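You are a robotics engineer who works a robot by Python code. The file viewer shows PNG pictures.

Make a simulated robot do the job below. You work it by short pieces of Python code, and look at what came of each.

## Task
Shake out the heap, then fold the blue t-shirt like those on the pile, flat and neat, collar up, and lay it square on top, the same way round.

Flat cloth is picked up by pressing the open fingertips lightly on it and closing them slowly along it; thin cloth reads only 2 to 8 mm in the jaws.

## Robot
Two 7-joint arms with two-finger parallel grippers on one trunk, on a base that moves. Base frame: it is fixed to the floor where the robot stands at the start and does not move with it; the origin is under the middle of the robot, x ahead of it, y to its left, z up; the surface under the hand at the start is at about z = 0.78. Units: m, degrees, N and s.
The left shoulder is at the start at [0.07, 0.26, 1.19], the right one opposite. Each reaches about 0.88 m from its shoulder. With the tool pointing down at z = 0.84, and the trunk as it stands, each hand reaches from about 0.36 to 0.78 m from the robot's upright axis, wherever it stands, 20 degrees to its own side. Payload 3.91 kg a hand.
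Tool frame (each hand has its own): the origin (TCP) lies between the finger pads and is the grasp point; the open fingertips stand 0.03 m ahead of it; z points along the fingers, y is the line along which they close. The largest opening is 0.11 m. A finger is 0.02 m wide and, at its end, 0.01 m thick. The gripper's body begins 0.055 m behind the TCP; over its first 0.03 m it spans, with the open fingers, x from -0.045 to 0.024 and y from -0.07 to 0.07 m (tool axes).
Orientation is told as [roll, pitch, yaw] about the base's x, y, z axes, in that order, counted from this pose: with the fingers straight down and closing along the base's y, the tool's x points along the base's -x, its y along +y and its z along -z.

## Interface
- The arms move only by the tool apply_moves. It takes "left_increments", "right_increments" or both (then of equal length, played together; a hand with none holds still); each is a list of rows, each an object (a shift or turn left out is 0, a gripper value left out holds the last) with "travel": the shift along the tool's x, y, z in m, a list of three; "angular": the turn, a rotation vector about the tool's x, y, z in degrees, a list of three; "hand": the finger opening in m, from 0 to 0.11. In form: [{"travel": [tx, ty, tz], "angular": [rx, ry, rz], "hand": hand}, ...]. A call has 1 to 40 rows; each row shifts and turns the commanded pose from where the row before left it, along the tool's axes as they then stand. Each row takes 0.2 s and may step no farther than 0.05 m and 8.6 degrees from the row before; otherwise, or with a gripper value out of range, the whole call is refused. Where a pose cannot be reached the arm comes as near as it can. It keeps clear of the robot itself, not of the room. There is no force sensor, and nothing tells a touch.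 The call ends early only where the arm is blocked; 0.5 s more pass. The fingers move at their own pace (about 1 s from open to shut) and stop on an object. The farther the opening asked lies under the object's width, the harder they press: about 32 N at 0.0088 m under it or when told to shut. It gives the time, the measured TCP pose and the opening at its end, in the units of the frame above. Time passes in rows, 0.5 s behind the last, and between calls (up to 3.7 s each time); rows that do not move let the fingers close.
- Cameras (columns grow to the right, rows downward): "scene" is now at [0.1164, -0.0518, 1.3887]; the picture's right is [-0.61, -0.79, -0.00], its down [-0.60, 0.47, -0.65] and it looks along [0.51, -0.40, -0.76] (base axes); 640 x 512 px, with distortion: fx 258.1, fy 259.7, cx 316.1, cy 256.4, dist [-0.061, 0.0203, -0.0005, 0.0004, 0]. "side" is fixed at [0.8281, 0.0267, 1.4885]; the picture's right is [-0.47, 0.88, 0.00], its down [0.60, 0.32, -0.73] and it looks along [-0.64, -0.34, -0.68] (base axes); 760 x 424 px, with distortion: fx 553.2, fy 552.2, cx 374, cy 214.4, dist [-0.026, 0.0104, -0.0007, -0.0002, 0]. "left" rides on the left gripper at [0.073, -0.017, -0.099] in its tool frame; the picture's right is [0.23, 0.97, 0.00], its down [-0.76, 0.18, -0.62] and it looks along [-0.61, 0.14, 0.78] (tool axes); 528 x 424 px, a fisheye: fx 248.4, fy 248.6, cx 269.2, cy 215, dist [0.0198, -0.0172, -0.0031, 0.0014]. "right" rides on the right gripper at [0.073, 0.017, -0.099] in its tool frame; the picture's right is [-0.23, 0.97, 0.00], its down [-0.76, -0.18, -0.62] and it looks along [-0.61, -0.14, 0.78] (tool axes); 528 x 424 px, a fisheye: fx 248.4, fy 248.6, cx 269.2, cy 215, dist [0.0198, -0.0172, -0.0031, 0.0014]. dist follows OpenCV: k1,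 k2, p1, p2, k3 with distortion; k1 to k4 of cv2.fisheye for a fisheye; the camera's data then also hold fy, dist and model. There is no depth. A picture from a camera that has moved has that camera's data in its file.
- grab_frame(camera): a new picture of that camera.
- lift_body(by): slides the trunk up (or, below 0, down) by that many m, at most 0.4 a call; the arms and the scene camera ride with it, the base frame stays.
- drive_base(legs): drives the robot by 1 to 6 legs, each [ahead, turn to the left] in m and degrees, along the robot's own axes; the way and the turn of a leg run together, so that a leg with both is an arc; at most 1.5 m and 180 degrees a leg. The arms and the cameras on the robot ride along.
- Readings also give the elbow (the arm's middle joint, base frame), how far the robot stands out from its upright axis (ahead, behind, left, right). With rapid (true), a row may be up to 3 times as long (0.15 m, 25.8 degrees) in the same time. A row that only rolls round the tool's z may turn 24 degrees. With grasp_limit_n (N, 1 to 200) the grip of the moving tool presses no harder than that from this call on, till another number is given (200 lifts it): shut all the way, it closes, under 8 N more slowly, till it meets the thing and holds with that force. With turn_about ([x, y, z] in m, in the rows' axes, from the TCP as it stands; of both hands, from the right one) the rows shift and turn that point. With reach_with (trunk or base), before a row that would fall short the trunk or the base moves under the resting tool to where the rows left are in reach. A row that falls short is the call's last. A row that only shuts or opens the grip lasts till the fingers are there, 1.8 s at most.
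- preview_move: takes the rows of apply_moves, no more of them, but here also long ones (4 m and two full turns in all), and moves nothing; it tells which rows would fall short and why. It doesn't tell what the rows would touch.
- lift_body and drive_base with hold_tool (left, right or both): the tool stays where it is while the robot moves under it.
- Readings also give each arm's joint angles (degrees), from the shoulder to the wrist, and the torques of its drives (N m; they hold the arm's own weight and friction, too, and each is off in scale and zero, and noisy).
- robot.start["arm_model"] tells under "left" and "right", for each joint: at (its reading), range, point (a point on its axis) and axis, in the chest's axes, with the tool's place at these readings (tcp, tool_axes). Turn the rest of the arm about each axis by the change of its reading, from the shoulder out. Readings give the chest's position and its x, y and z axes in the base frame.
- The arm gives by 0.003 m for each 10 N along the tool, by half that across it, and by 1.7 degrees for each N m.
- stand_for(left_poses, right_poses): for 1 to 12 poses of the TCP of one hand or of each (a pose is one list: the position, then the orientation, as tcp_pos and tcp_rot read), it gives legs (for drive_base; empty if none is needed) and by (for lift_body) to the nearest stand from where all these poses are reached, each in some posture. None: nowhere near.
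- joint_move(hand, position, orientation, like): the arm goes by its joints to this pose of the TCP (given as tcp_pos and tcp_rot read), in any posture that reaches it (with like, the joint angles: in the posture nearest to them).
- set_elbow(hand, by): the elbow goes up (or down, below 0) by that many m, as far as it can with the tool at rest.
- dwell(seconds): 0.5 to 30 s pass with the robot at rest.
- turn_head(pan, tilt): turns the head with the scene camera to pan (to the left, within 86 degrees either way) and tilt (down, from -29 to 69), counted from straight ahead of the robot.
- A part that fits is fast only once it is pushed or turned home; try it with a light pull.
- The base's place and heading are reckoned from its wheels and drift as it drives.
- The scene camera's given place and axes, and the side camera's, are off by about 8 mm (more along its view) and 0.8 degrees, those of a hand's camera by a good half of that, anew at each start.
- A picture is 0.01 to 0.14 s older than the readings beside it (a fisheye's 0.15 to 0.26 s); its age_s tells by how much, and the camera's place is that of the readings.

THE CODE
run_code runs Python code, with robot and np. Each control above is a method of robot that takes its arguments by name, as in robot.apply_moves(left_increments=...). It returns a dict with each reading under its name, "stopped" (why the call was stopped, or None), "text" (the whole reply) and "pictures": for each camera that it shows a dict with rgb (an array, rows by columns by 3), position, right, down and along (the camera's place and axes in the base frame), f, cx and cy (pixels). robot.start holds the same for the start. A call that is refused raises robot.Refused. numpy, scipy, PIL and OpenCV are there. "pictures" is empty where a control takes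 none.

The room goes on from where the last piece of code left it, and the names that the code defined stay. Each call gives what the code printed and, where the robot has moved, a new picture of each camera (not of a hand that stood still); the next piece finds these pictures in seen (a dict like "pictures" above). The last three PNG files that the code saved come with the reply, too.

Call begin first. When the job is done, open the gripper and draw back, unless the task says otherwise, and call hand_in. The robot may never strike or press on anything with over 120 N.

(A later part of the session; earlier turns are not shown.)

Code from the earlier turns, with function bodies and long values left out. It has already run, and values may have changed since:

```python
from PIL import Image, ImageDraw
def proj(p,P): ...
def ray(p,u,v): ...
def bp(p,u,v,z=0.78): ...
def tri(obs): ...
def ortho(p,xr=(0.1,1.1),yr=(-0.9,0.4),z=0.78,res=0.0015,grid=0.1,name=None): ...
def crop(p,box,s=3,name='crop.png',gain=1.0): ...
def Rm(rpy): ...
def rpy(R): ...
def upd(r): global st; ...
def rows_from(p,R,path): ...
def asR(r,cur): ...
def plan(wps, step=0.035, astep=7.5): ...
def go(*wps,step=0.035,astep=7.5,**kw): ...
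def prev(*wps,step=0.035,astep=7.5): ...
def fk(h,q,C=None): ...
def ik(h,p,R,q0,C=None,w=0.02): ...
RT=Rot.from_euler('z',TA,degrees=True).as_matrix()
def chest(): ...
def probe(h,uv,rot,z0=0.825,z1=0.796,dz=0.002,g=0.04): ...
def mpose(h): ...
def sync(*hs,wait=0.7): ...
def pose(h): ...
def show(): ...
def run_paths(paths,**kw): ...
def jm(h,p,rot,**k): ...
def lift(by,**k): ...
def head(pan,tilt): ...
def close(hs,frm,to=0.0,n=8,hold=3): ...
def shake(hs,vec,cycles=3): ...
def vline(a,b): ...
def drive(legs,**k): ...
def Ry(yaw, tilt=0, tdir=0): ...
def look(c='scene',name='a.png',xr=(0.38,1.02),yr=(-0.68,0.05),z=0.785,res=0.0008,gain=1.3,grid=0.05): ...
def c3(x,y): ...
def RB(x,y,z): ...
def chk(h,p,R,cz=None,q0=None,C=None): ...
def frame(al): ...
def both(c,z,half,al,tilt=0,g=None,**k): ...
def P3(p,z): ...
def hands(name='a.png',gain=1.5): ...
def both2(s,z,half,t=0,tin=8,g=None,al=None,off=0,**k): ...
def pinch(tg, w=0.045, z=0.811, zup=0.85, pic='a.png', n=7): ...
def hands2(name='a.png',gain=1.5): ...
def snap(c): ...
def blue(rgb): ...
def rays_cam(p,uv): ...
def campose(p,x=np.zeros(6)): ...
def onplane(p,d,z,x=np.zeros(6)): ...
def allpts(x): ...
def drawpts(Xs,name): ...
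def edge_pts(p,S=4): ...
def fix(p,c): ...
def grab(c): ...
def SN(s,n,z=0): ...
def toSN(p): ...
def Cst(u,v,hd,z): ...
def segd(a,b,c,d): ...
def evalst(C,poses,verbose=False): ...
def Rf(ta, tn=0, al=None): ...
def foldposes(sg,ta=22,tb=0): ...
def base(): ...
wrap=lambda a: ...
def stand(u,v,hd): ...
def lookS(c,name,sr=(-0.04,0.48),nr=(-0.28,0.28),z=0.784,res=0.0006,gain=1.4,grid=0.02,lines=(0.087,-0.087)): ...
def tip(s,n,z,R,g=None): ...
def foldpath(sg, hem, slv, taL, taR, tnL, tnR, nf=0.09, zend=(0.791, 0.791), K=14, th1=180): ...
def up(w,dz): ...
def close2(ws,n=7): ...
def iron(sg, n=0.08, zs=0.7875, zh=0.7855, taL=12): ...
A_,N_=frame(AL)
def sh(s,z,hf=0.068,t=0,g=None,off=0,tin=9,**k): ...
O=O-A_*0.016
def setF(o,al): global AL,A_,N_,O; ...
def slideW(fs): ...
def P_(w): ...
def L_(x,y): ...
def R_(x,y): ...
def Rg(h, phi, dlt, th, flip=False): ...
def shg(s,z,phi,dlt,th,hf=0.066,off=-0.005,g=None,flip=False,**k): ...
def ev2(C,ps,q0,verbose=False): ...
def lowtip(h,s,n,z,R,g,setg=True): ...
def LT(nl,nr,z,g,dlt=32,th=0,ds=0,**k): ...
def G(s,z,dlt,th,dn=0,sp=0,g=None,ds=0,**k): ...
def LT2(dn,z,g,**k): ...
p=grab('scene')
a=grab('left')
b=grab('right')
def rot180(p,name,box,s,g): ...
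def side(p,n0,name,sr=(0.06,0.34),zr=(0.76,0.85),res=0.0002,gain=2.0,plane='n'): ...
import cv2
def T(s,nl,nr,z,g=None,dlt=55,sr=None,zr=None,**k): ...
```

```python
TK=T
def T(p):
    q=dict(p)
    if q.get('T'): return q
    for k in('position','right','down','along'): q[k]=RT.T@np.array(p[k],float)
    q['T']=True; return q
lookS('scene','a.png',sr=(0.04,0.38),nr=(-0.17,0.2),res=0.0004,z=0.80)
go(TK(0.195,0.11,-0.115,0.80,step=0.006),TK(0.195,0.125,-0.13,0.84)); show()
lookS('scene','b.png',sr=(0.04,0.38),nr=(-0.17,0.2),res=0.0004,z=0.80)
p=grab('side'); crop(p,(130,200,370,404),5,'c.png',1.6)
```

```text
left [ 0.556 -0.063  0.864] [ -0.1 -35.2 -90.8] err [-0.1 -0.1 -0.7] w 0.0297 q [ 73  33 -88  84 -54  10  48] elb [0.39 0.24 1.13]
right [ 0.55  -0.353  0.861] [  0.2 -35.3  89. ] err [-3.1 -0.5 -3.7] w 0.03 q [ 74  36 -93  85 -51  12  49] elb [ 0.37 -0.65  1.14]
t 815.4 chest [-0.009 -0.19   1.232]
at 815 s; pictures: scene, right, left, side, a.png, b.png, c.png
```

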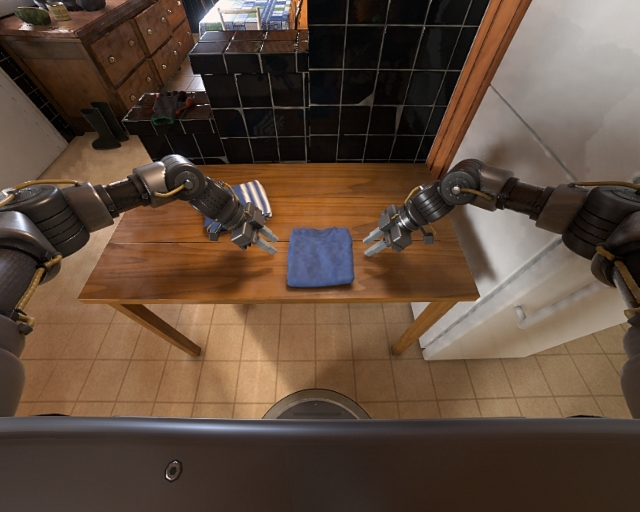

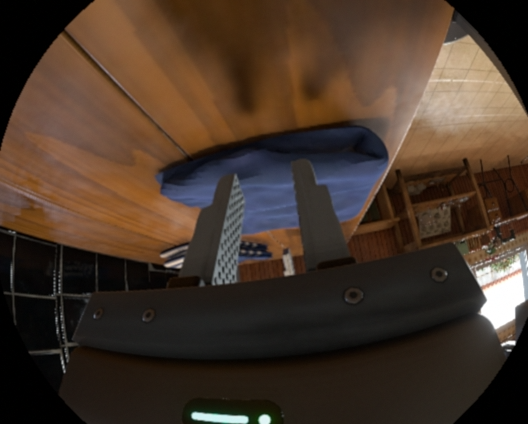

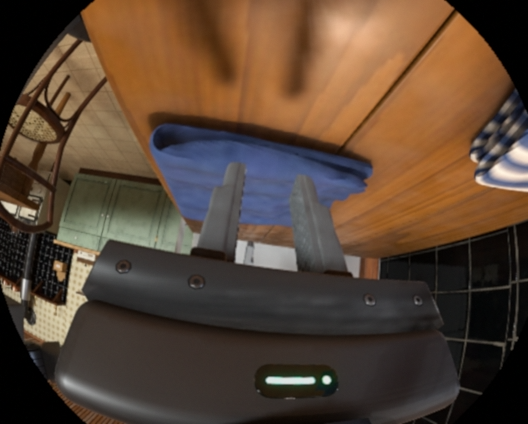

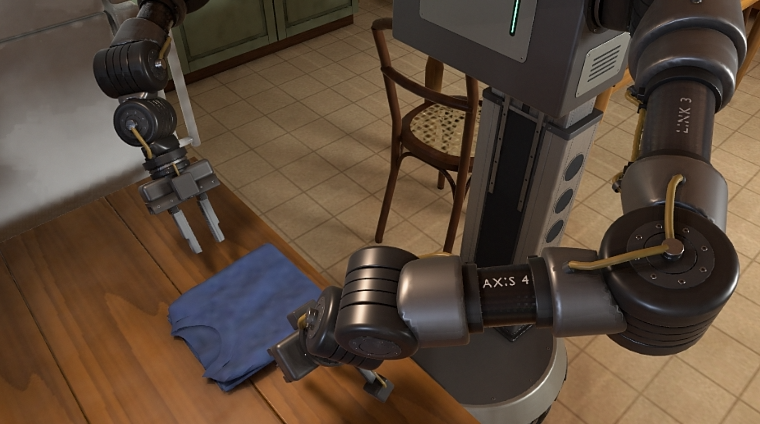

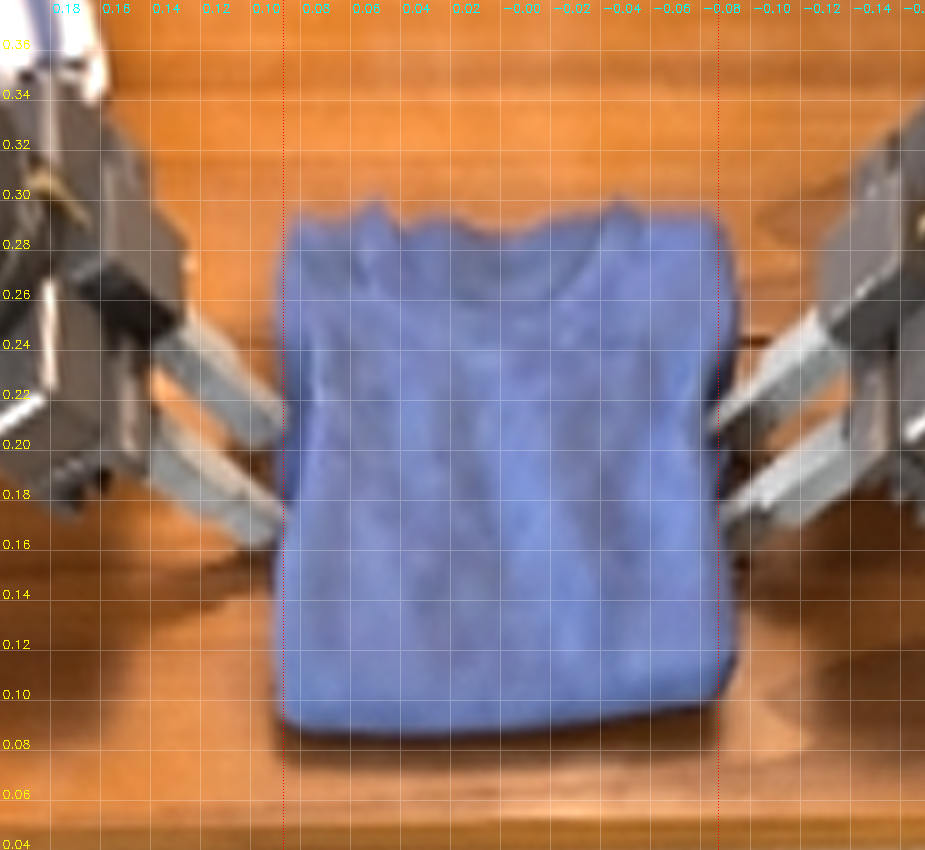

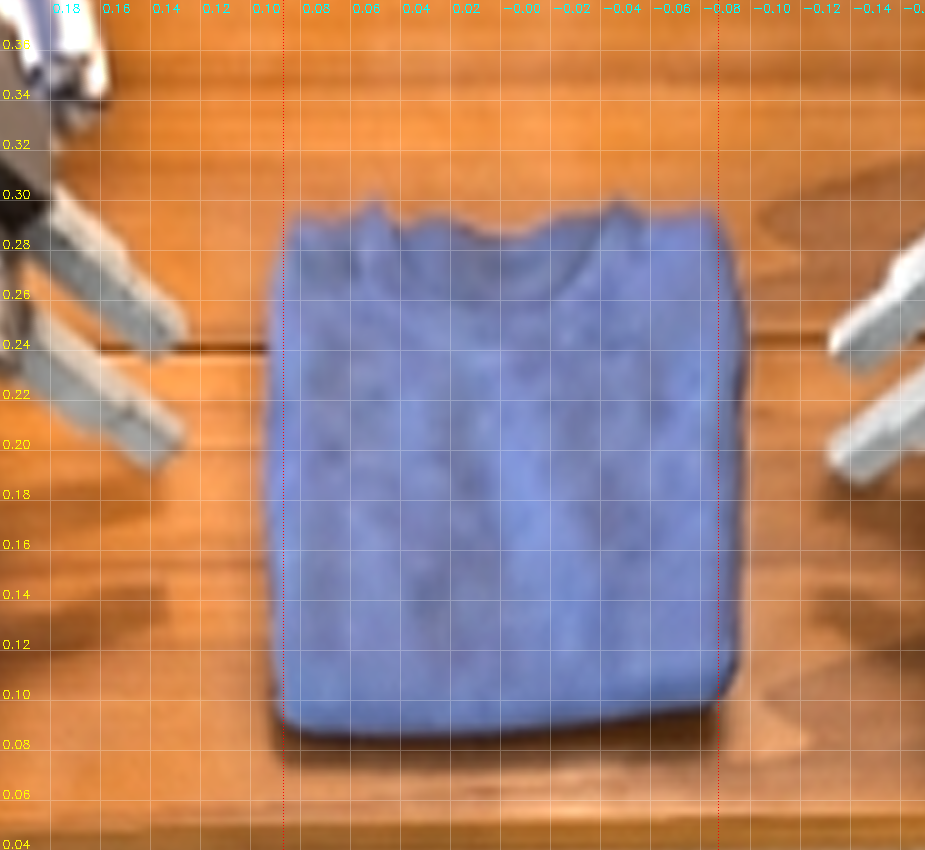

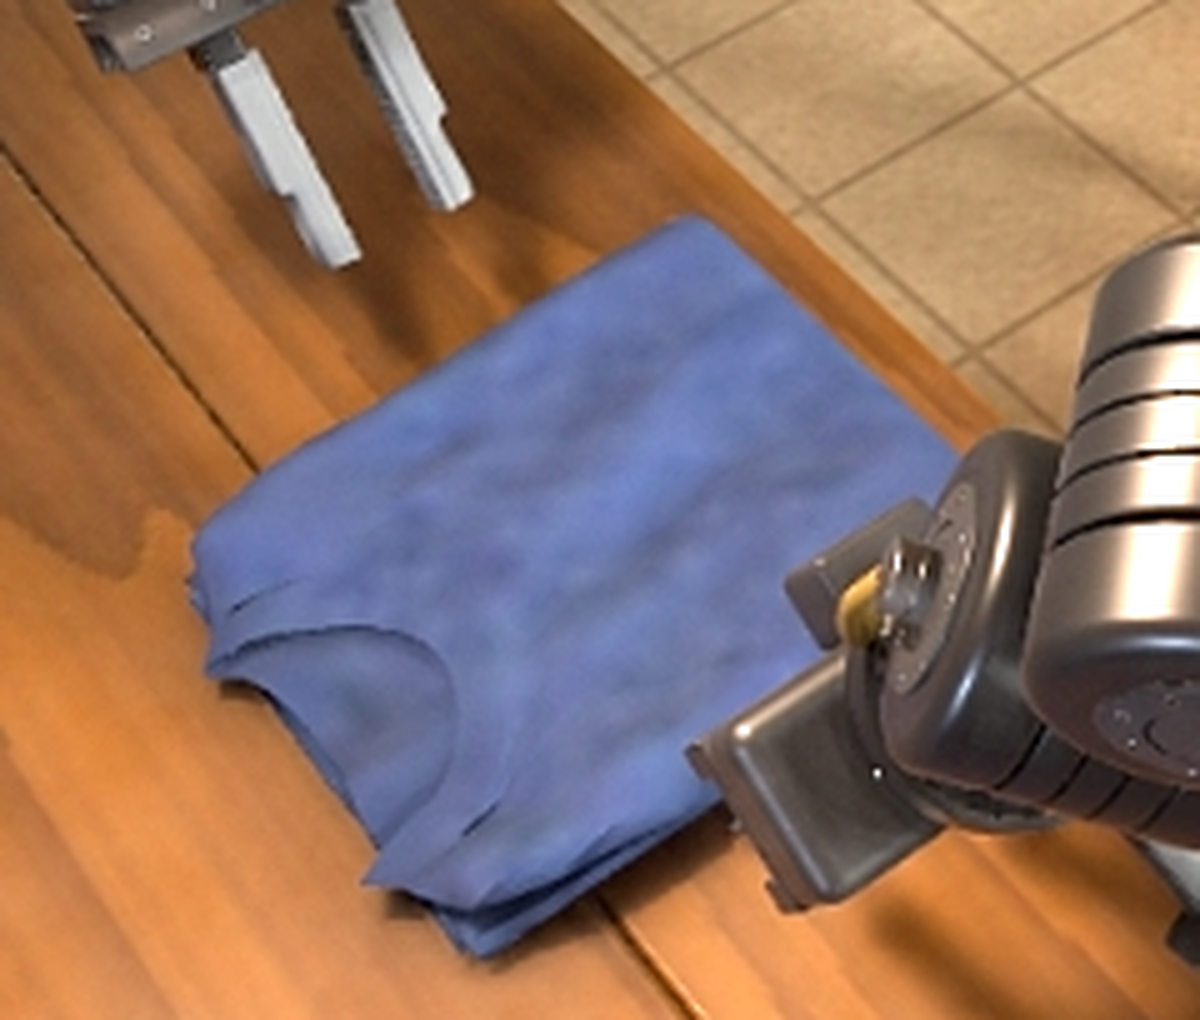

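```python
go(TK(0.215,0.112,-0.116,0.812,0.04),TK(0.215,0.10,-0.104,0.802),TK(0.215,0.087,-0.085,0.798),dict(left=(None,),n=2),step=0.006)
go(TK(0.215,0.108,-0.11,0.80,step=0.006),TK(0.2,0.115,-0.12,0.85,0.0),TK(0.112,0.02,-0.02,0.85,0.0),dict(left=(None,),n=2)); show()
lookS('scene','a.png',sr=(0.04,0.38),nr=(-0.17,0.2),res=0.0004,z=0.80)
go(TK(0.108,0.016,-0.018,0.822,sr=0.11),TK(0.108,0.016,-0.018,0.799,sr=0.11,step=0.005),dict(left=(None,),n=2)); show()
hands('b.png',2.0)
```

```text
left [ 0.472 -0.168  0.873] [  0.  -35.  -90.7] err [-0.7 -0.4 -1.9] w 0.0 q [ 70  26 -87 102 -54  -7  66] elb [0.4  0.2  1.11]
right [ 0.469 -0.24   0.874] [  0.2 -35.2  89.2] err [-2.2  1.2 -0.9] w 0.0 q [ 72  29 -90 104 -51  -6  67] elb [ 0.39 -0.61  1.12]
t 821.4 chest [-0.006 -0.192  1.229]
left [ 0.469 -0.172  0.822] [ -0.1 -35.1 -90.8] err [ 0.3 -0.6 -1.5] w 0.0 q [ 65  25 -90  96 -49  -8  60] elb [0.39 0.2  1.08]
right [ 0.468 -0.238  0.822] [  0.2 -35.2  89.3] err [-1.8  1.  -1.2] w 0.0 q [ 66  28 -92  98 -47  -7  60] elb [ 0.38 -0.6   1.09]
t 823.1 chest [-0.007 -0.191  1.232]
at 823 s; pictures: scene, right, left, side, a.png, b.png
```

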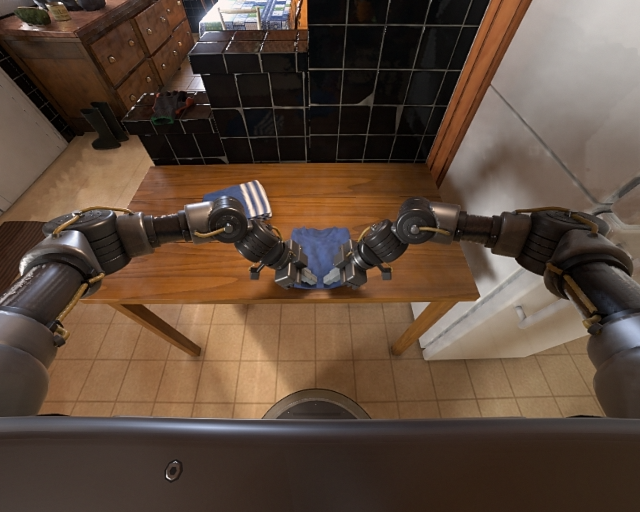

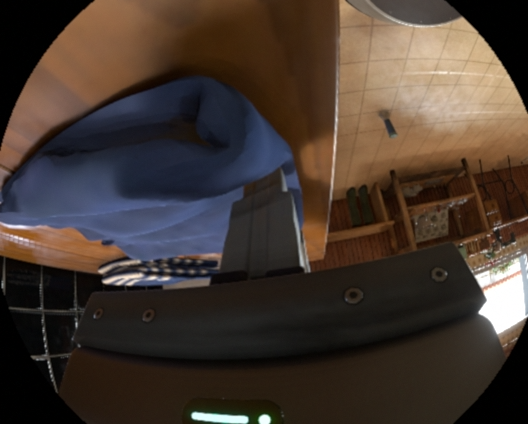

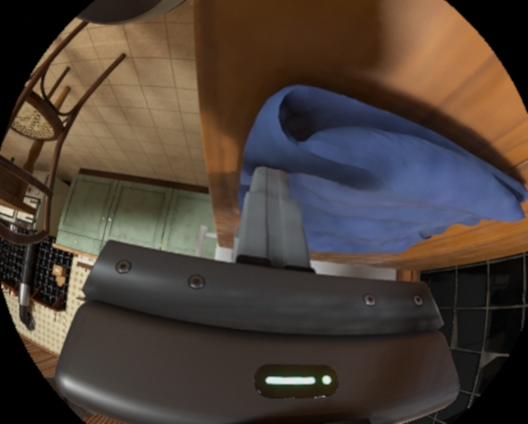

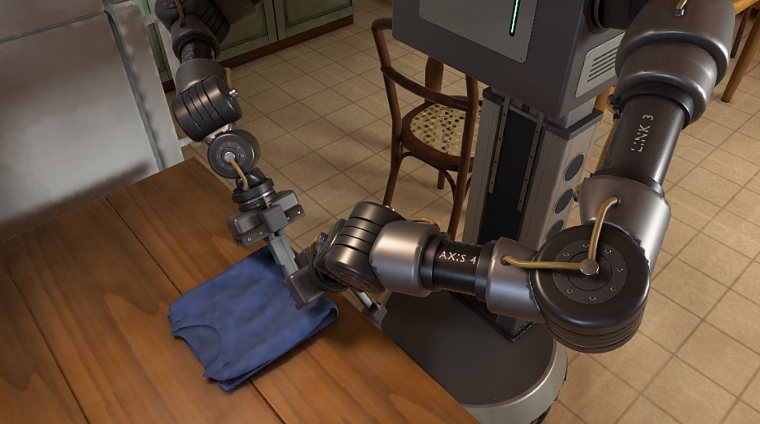

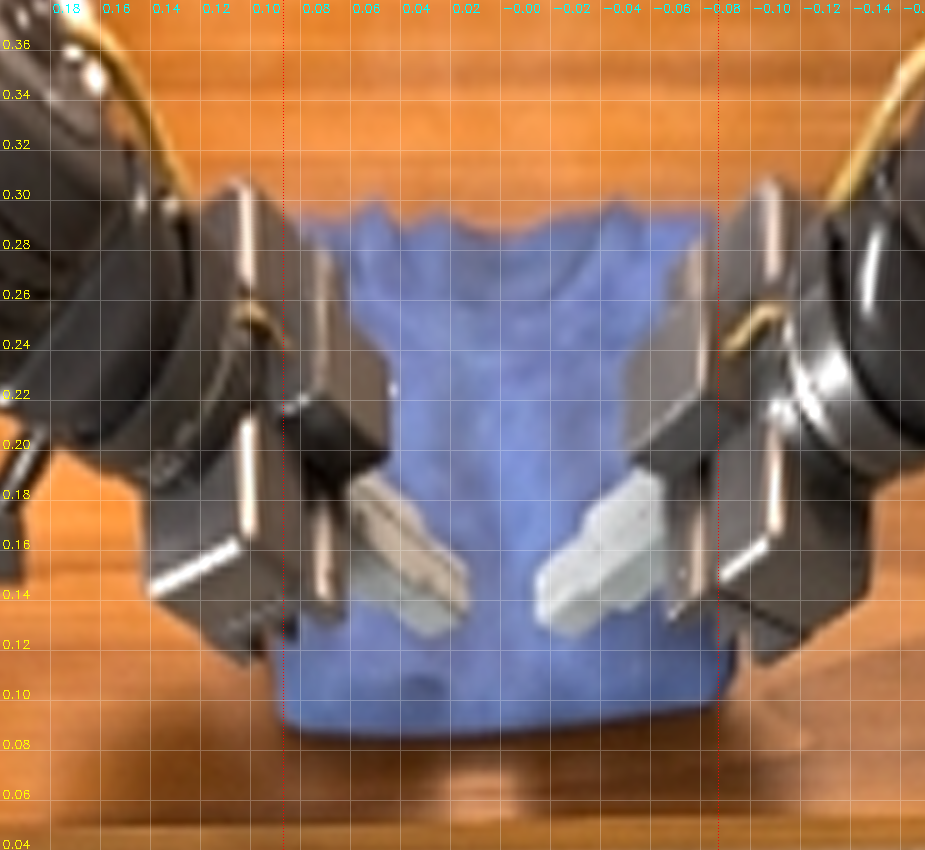

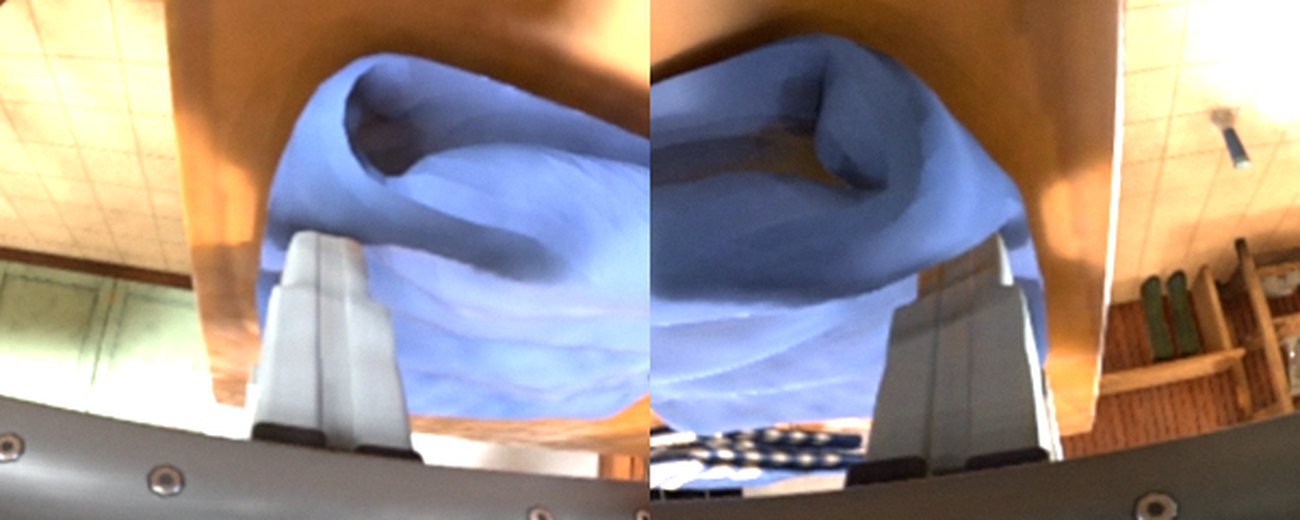

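```python
go(TK(0.108,0.07,-0.072,0.7995,sr=0.114,step=0.007),dict(left=(None,),n=2)); show(); hands('a.png',2.0)
go(TK(0.108,0.072,-0.074,0.83,sr=0.114,step=0.01))
def profile(name='b.png',s=0.19,sr=(0.06,0.335)):
    go(TK(s,0.09,-0.09,0.87,dlt=35),TK(s,0.08,-0.08,0.845,dlt=25,step=0.02),dict(left=(None,),n=2))
    a=grab('left'); b=grab('right')
    Image.fromarray(np.vstack([side(a,0.088,None,sr=sr),side(b,-0.092,None,sr=sr)])).save(name)
profile(); show()
lookS('scene','c.png',sr=(0.04,0.38),nr=(-0.17,0.2),res=0.0004,z=0.80)
```

```text
left [ 0.469 -0.117  0.823] [  0.  -35.1 -90.8] err [-0.4  0.  -1.4] w 0.0 q [ 64  33 -89 100 -49  -6  57] elb [0.37 0.24 1.09]
right [ 0.471 -0.294  0.823] [  0.2 -35.3  89.3] err [-2.2 -0.6 -1. ] w 0.0 q [ 67  35 -93 100 -46  -3  56] elb [ 0.36 -0.65  1.1 ]
t 825.4 chest [-0.006 -0.191  1.229]
left [ 0.552 -0.099  0.857] [ -0.5 -64.8 -90.5] err [ 1.  -0.7 -1.2] w 0.0 q [ 59  34 -81  77 -35  30  40] elb [0.35 0.25 1.06]
right [ 0.547 -0.312  0.857] [  0.5 -65.2  89. ] err [-1.2  0.4 -1.1] w 0.0 q [ 60  37 -85  78 -31  33  42] elb [ 0.34 -0.66  1.07]
t 828.2 chest [-0.009 -0.191  1.228]
at 828 s; pictures: scene, right, left, side, a.png, b.png, c.png
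```

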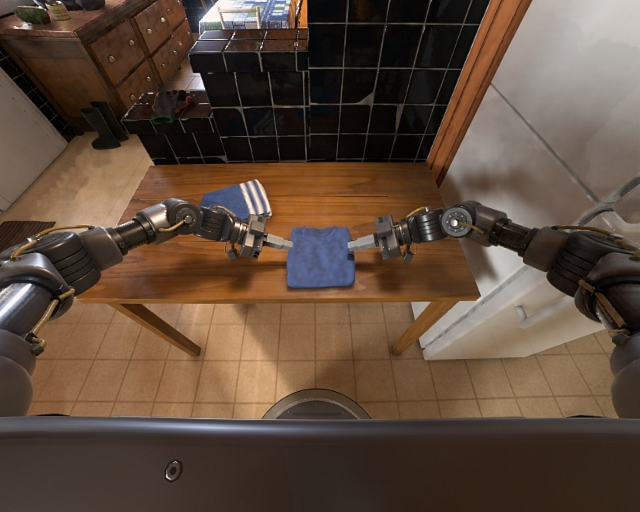

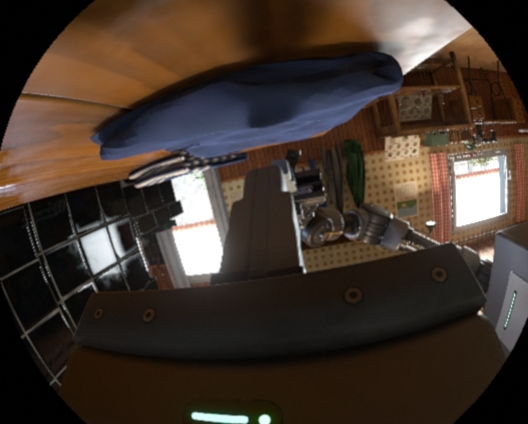

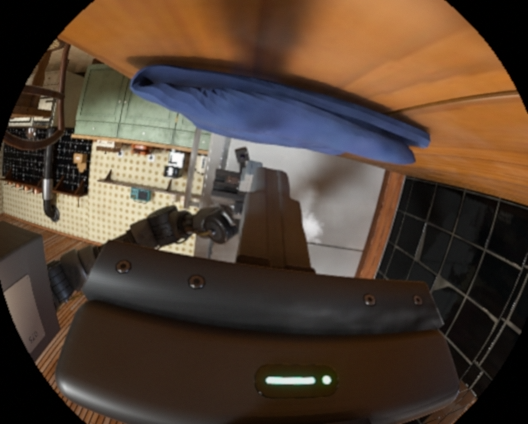

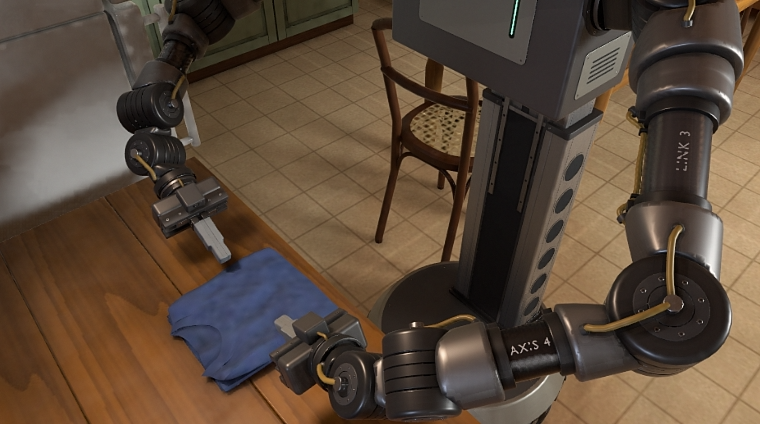

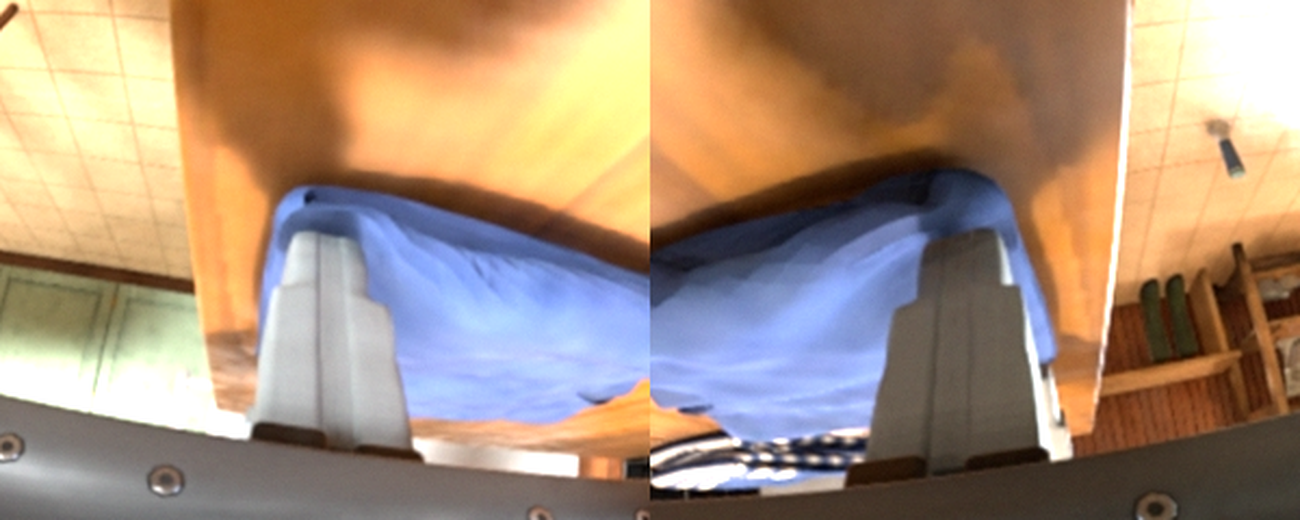

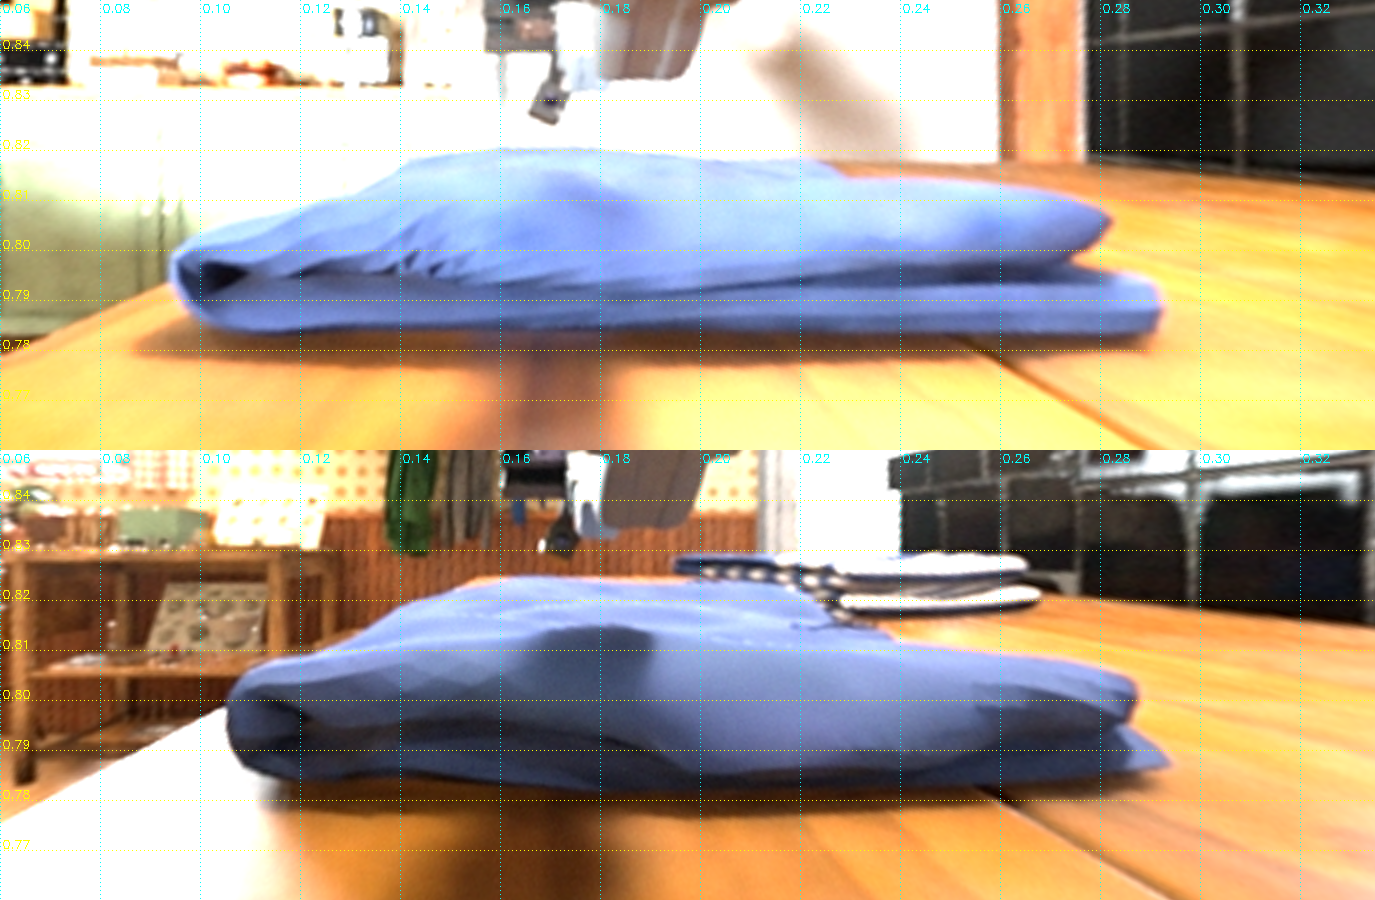

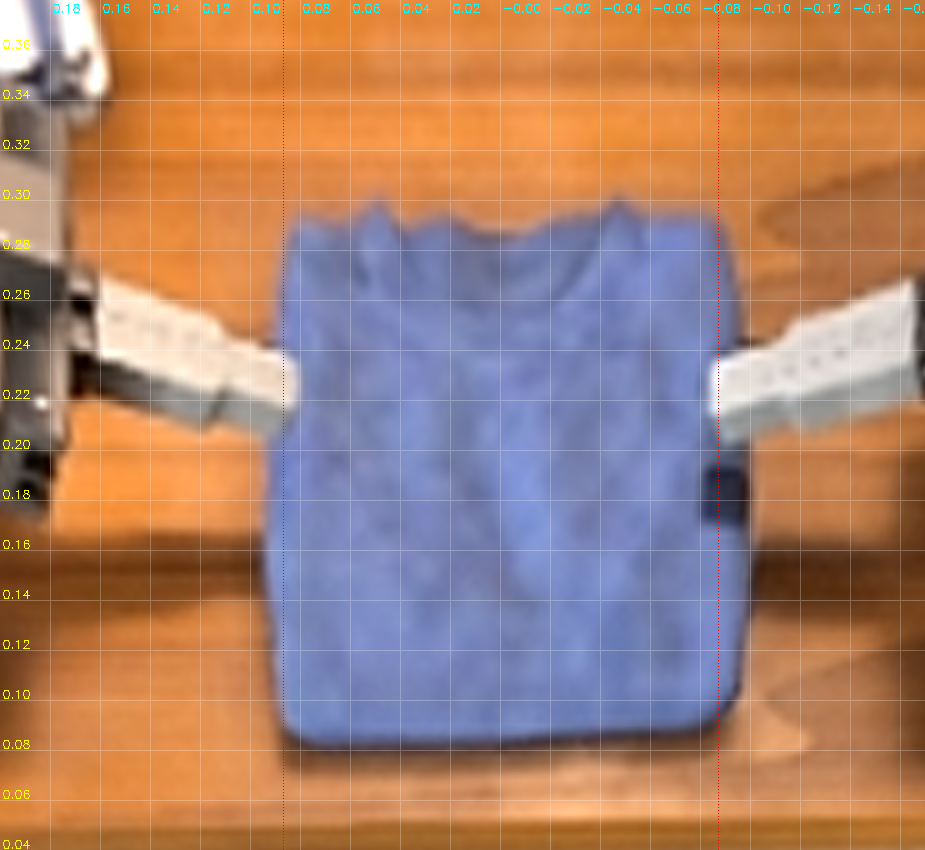

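```python
def pats(ss,nl,nr,z,g=0.02,zu=0.832,dlt=60):
    W=[]
    for s in ss:
        W+=[TK(s,nl+0.006,nr-0.006,zu,g,dlt=dlt),TK(s,nl,nr,z,dlt=dlt,step=0.009),dict(left=(None,),n=2),TK(s,nl+0.003,nr-0.003,zu,dlt=dlt,step=0.018)]
    go(*W)
go(TK(0.19,0.08,-0.08,0.86,0.02,dlt=45))
pats([0.145,0.20,0.25,0.172,0.225],0.071,-0.073,0.799); show()
profile(); 
go(TK(0.19,0.13,-0.13,0.88,dlt=35))
lookS('scene','c.png',sr=(0.04,0.38),nr=(-0.17,0.2),res=0.0004,z=0.80)
p=grab('side'); crop(p,(130,200,370,404),5,'a.png',1.6)
```

```text
off right [-0.002  0.002 -0.004] 0.3
left [ 0.586 -0.118  0.857] [  0.  -29.9 -90.4] err [ 0.4 -1.2 -0.7] w 0.0199 q [ 76  21 -92  73 -56   8  50] elb [0.42 0.17 1.14]
right [ 0.58  -0.298  0.855] [  0.2 -30.   89.3] err [-3.9 -0.9 -2.7] w 0.02 q [ 77  24 -95  75 -54  10  51] elb [ 0.41 -0.59  1.15]
t 840.3 chest [-0.007 -0.192  1.231]
at 844 s; pictures: scene, right, left, side, b.png, c.png, a.png
```

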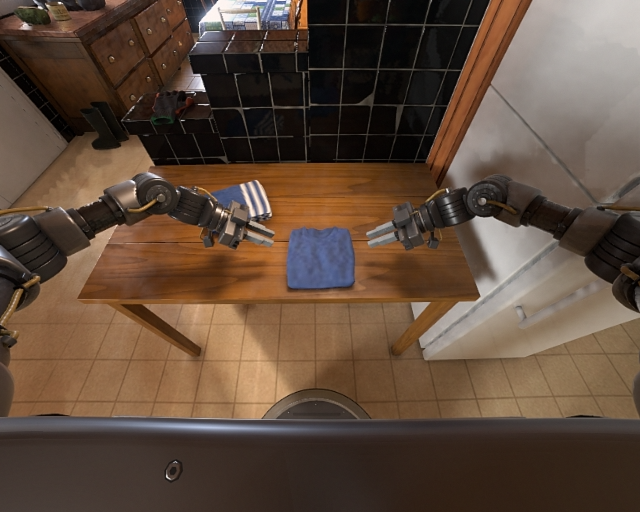

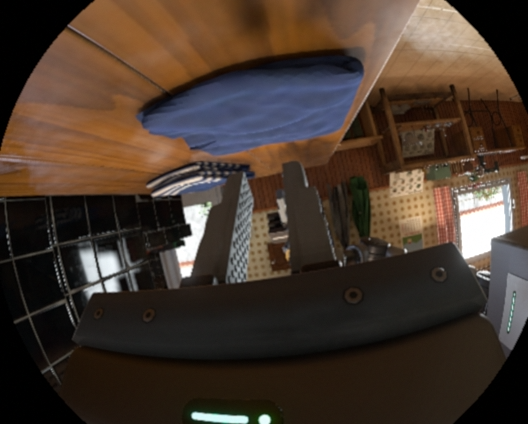

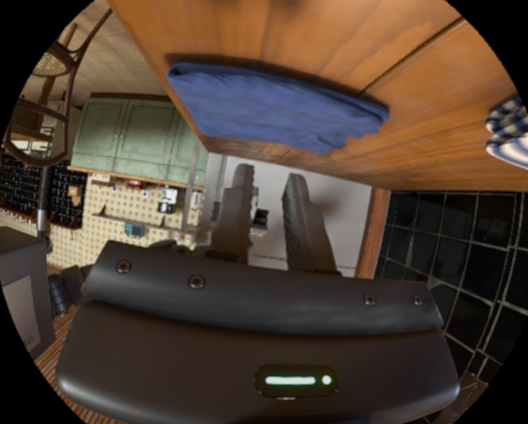

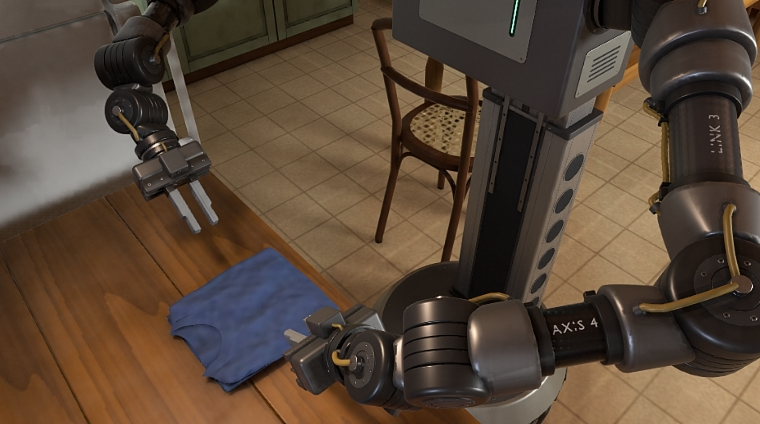

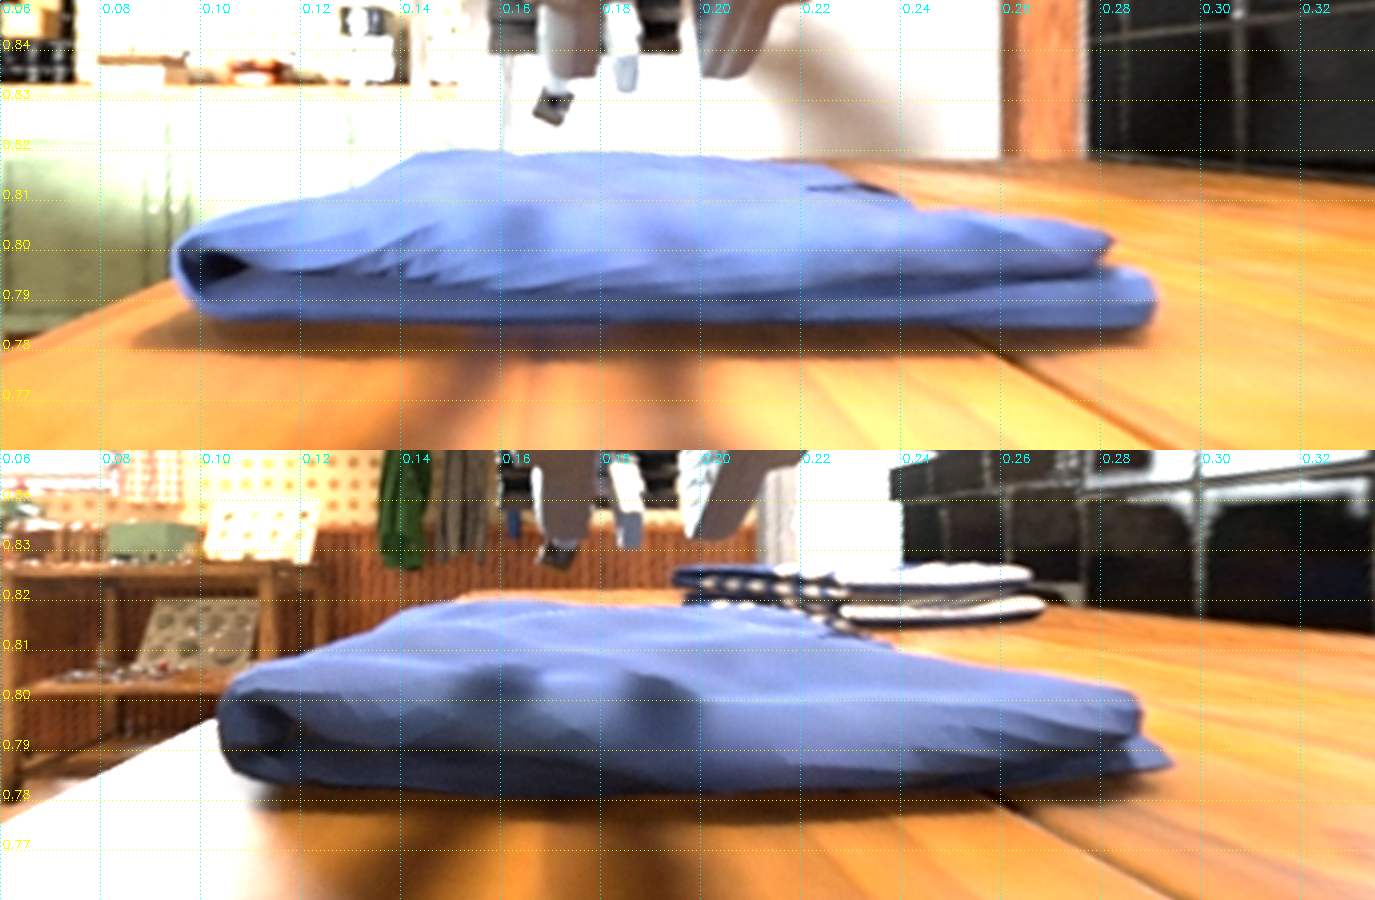

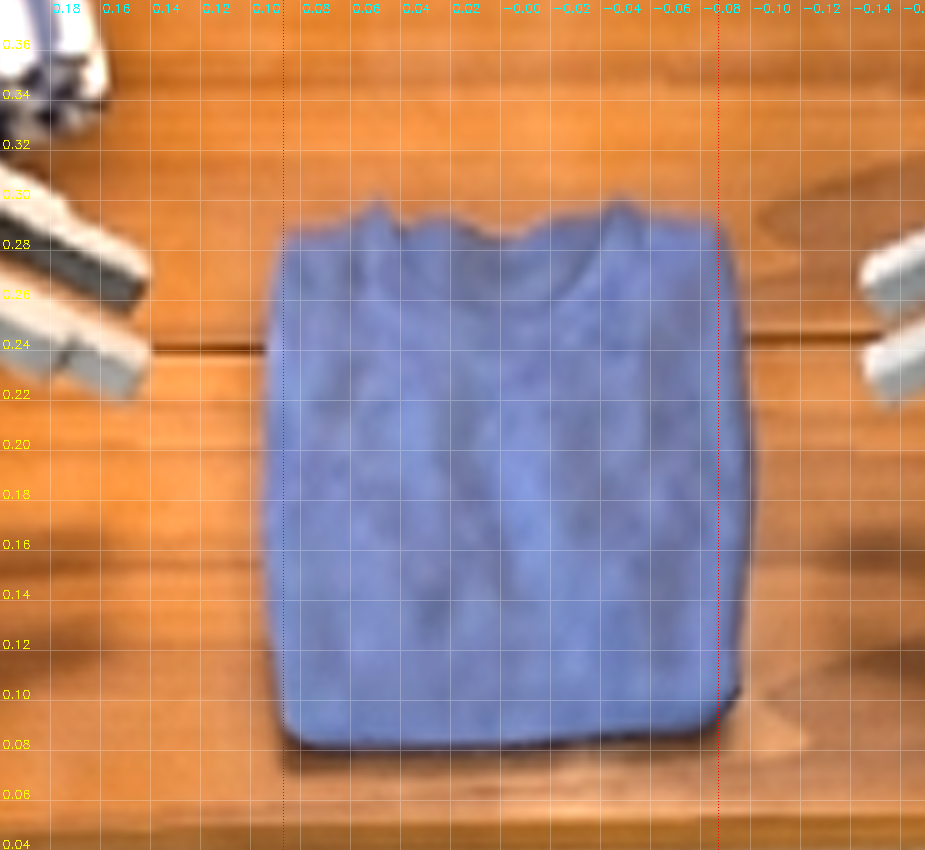

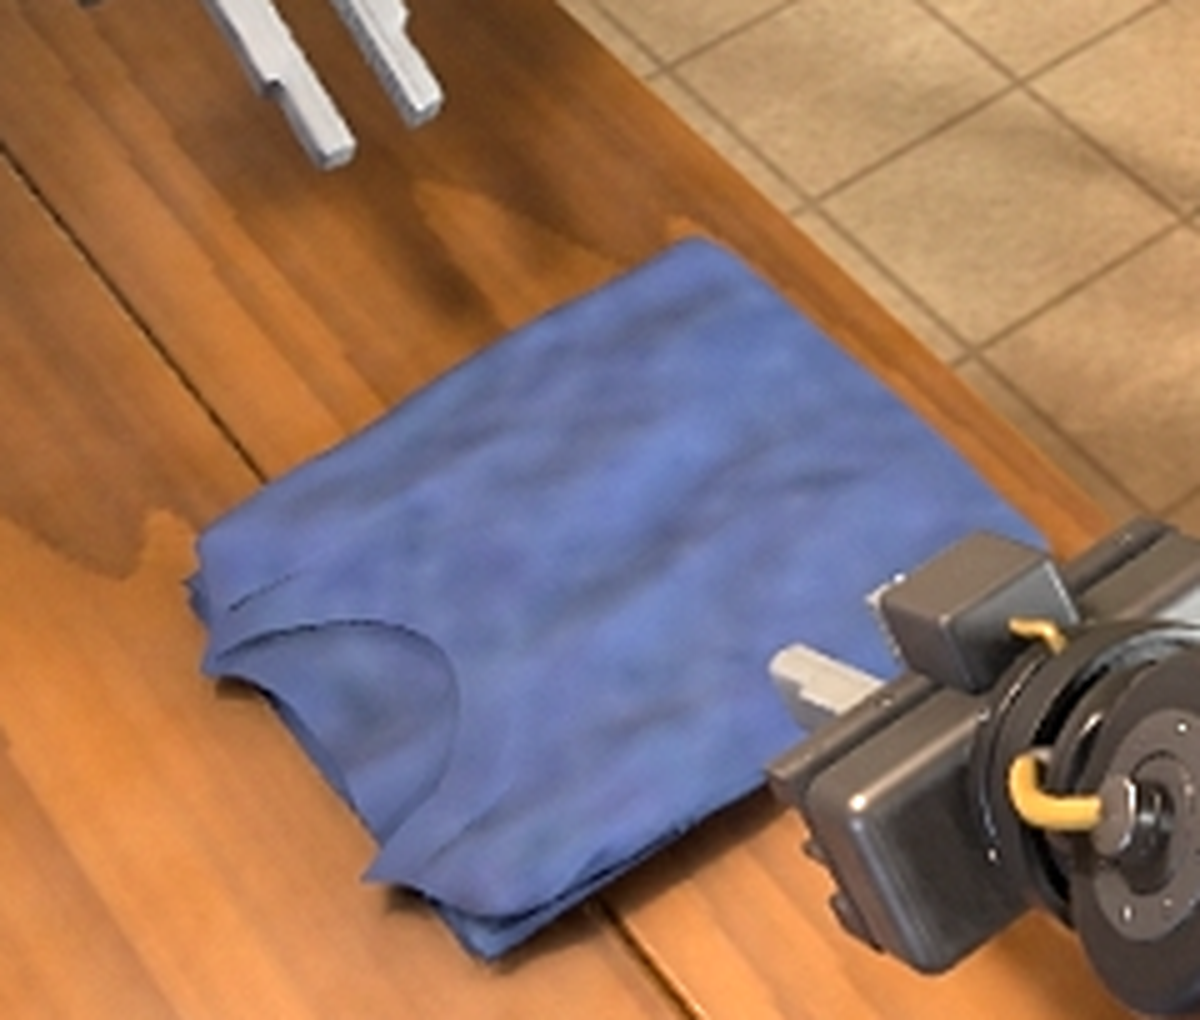

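```python
go(TK(0.17,0.05,-0.05,0.86,0.02,dlt=55))
pats([0.135,0.19,0.235,0.162,0.21],0.040,-0.042,0.801,dlt=55)
pats([0.21,0.162,0.135,0.19],0.014,-0.016,0.801,dlt=55); show()
go(TK(0.18,0.115,-0.12,0.845,0.04),TK(0.18,0.114,-0.12,0.805),TK(0.18,0.10,-0.105,0.80),TK(0.18,0.089,-0.088,0.80,step=0.006),dict(left=(None,),n=2),TK(0.18,0.11,-0.113,0.802,step=0.008),TK(0.18,0.115,-0.12,0.85,0.02))
profile(); 
go(TK(0.19,0.13,-0.13,0.88,dlt=35))
lookS('scene','c.png',sr=(0.04,0.38),nr=(-0.17,0.2),res=0.0004,z=0.80)
p=grab('side'); crop(p,(130,200,370,404),5,'a.png',1.6)
```

```text
left [ 0.55  -0.172  0.856] [ -0.1 -35.2 -90.4] err [-0.4 -1.4 -1. ] w 0.0199 q [ 71  20 -88  81 -53   3  55] elb [0.41 0.17 1.11]
right [ 0.547 -0.24   0.858] [  0.1 -35.1  89. ] err [-2.8  1.5  1.7] w 0.02 q [ 72  23 -90  83 -51   4  56] elb [ 0.4  -0.57  1.12]
t 864.4 chest [-0.008 -0.192  1.232]
at 871 s; pictures: scene, left, side, b.png, c.png, a.png
```

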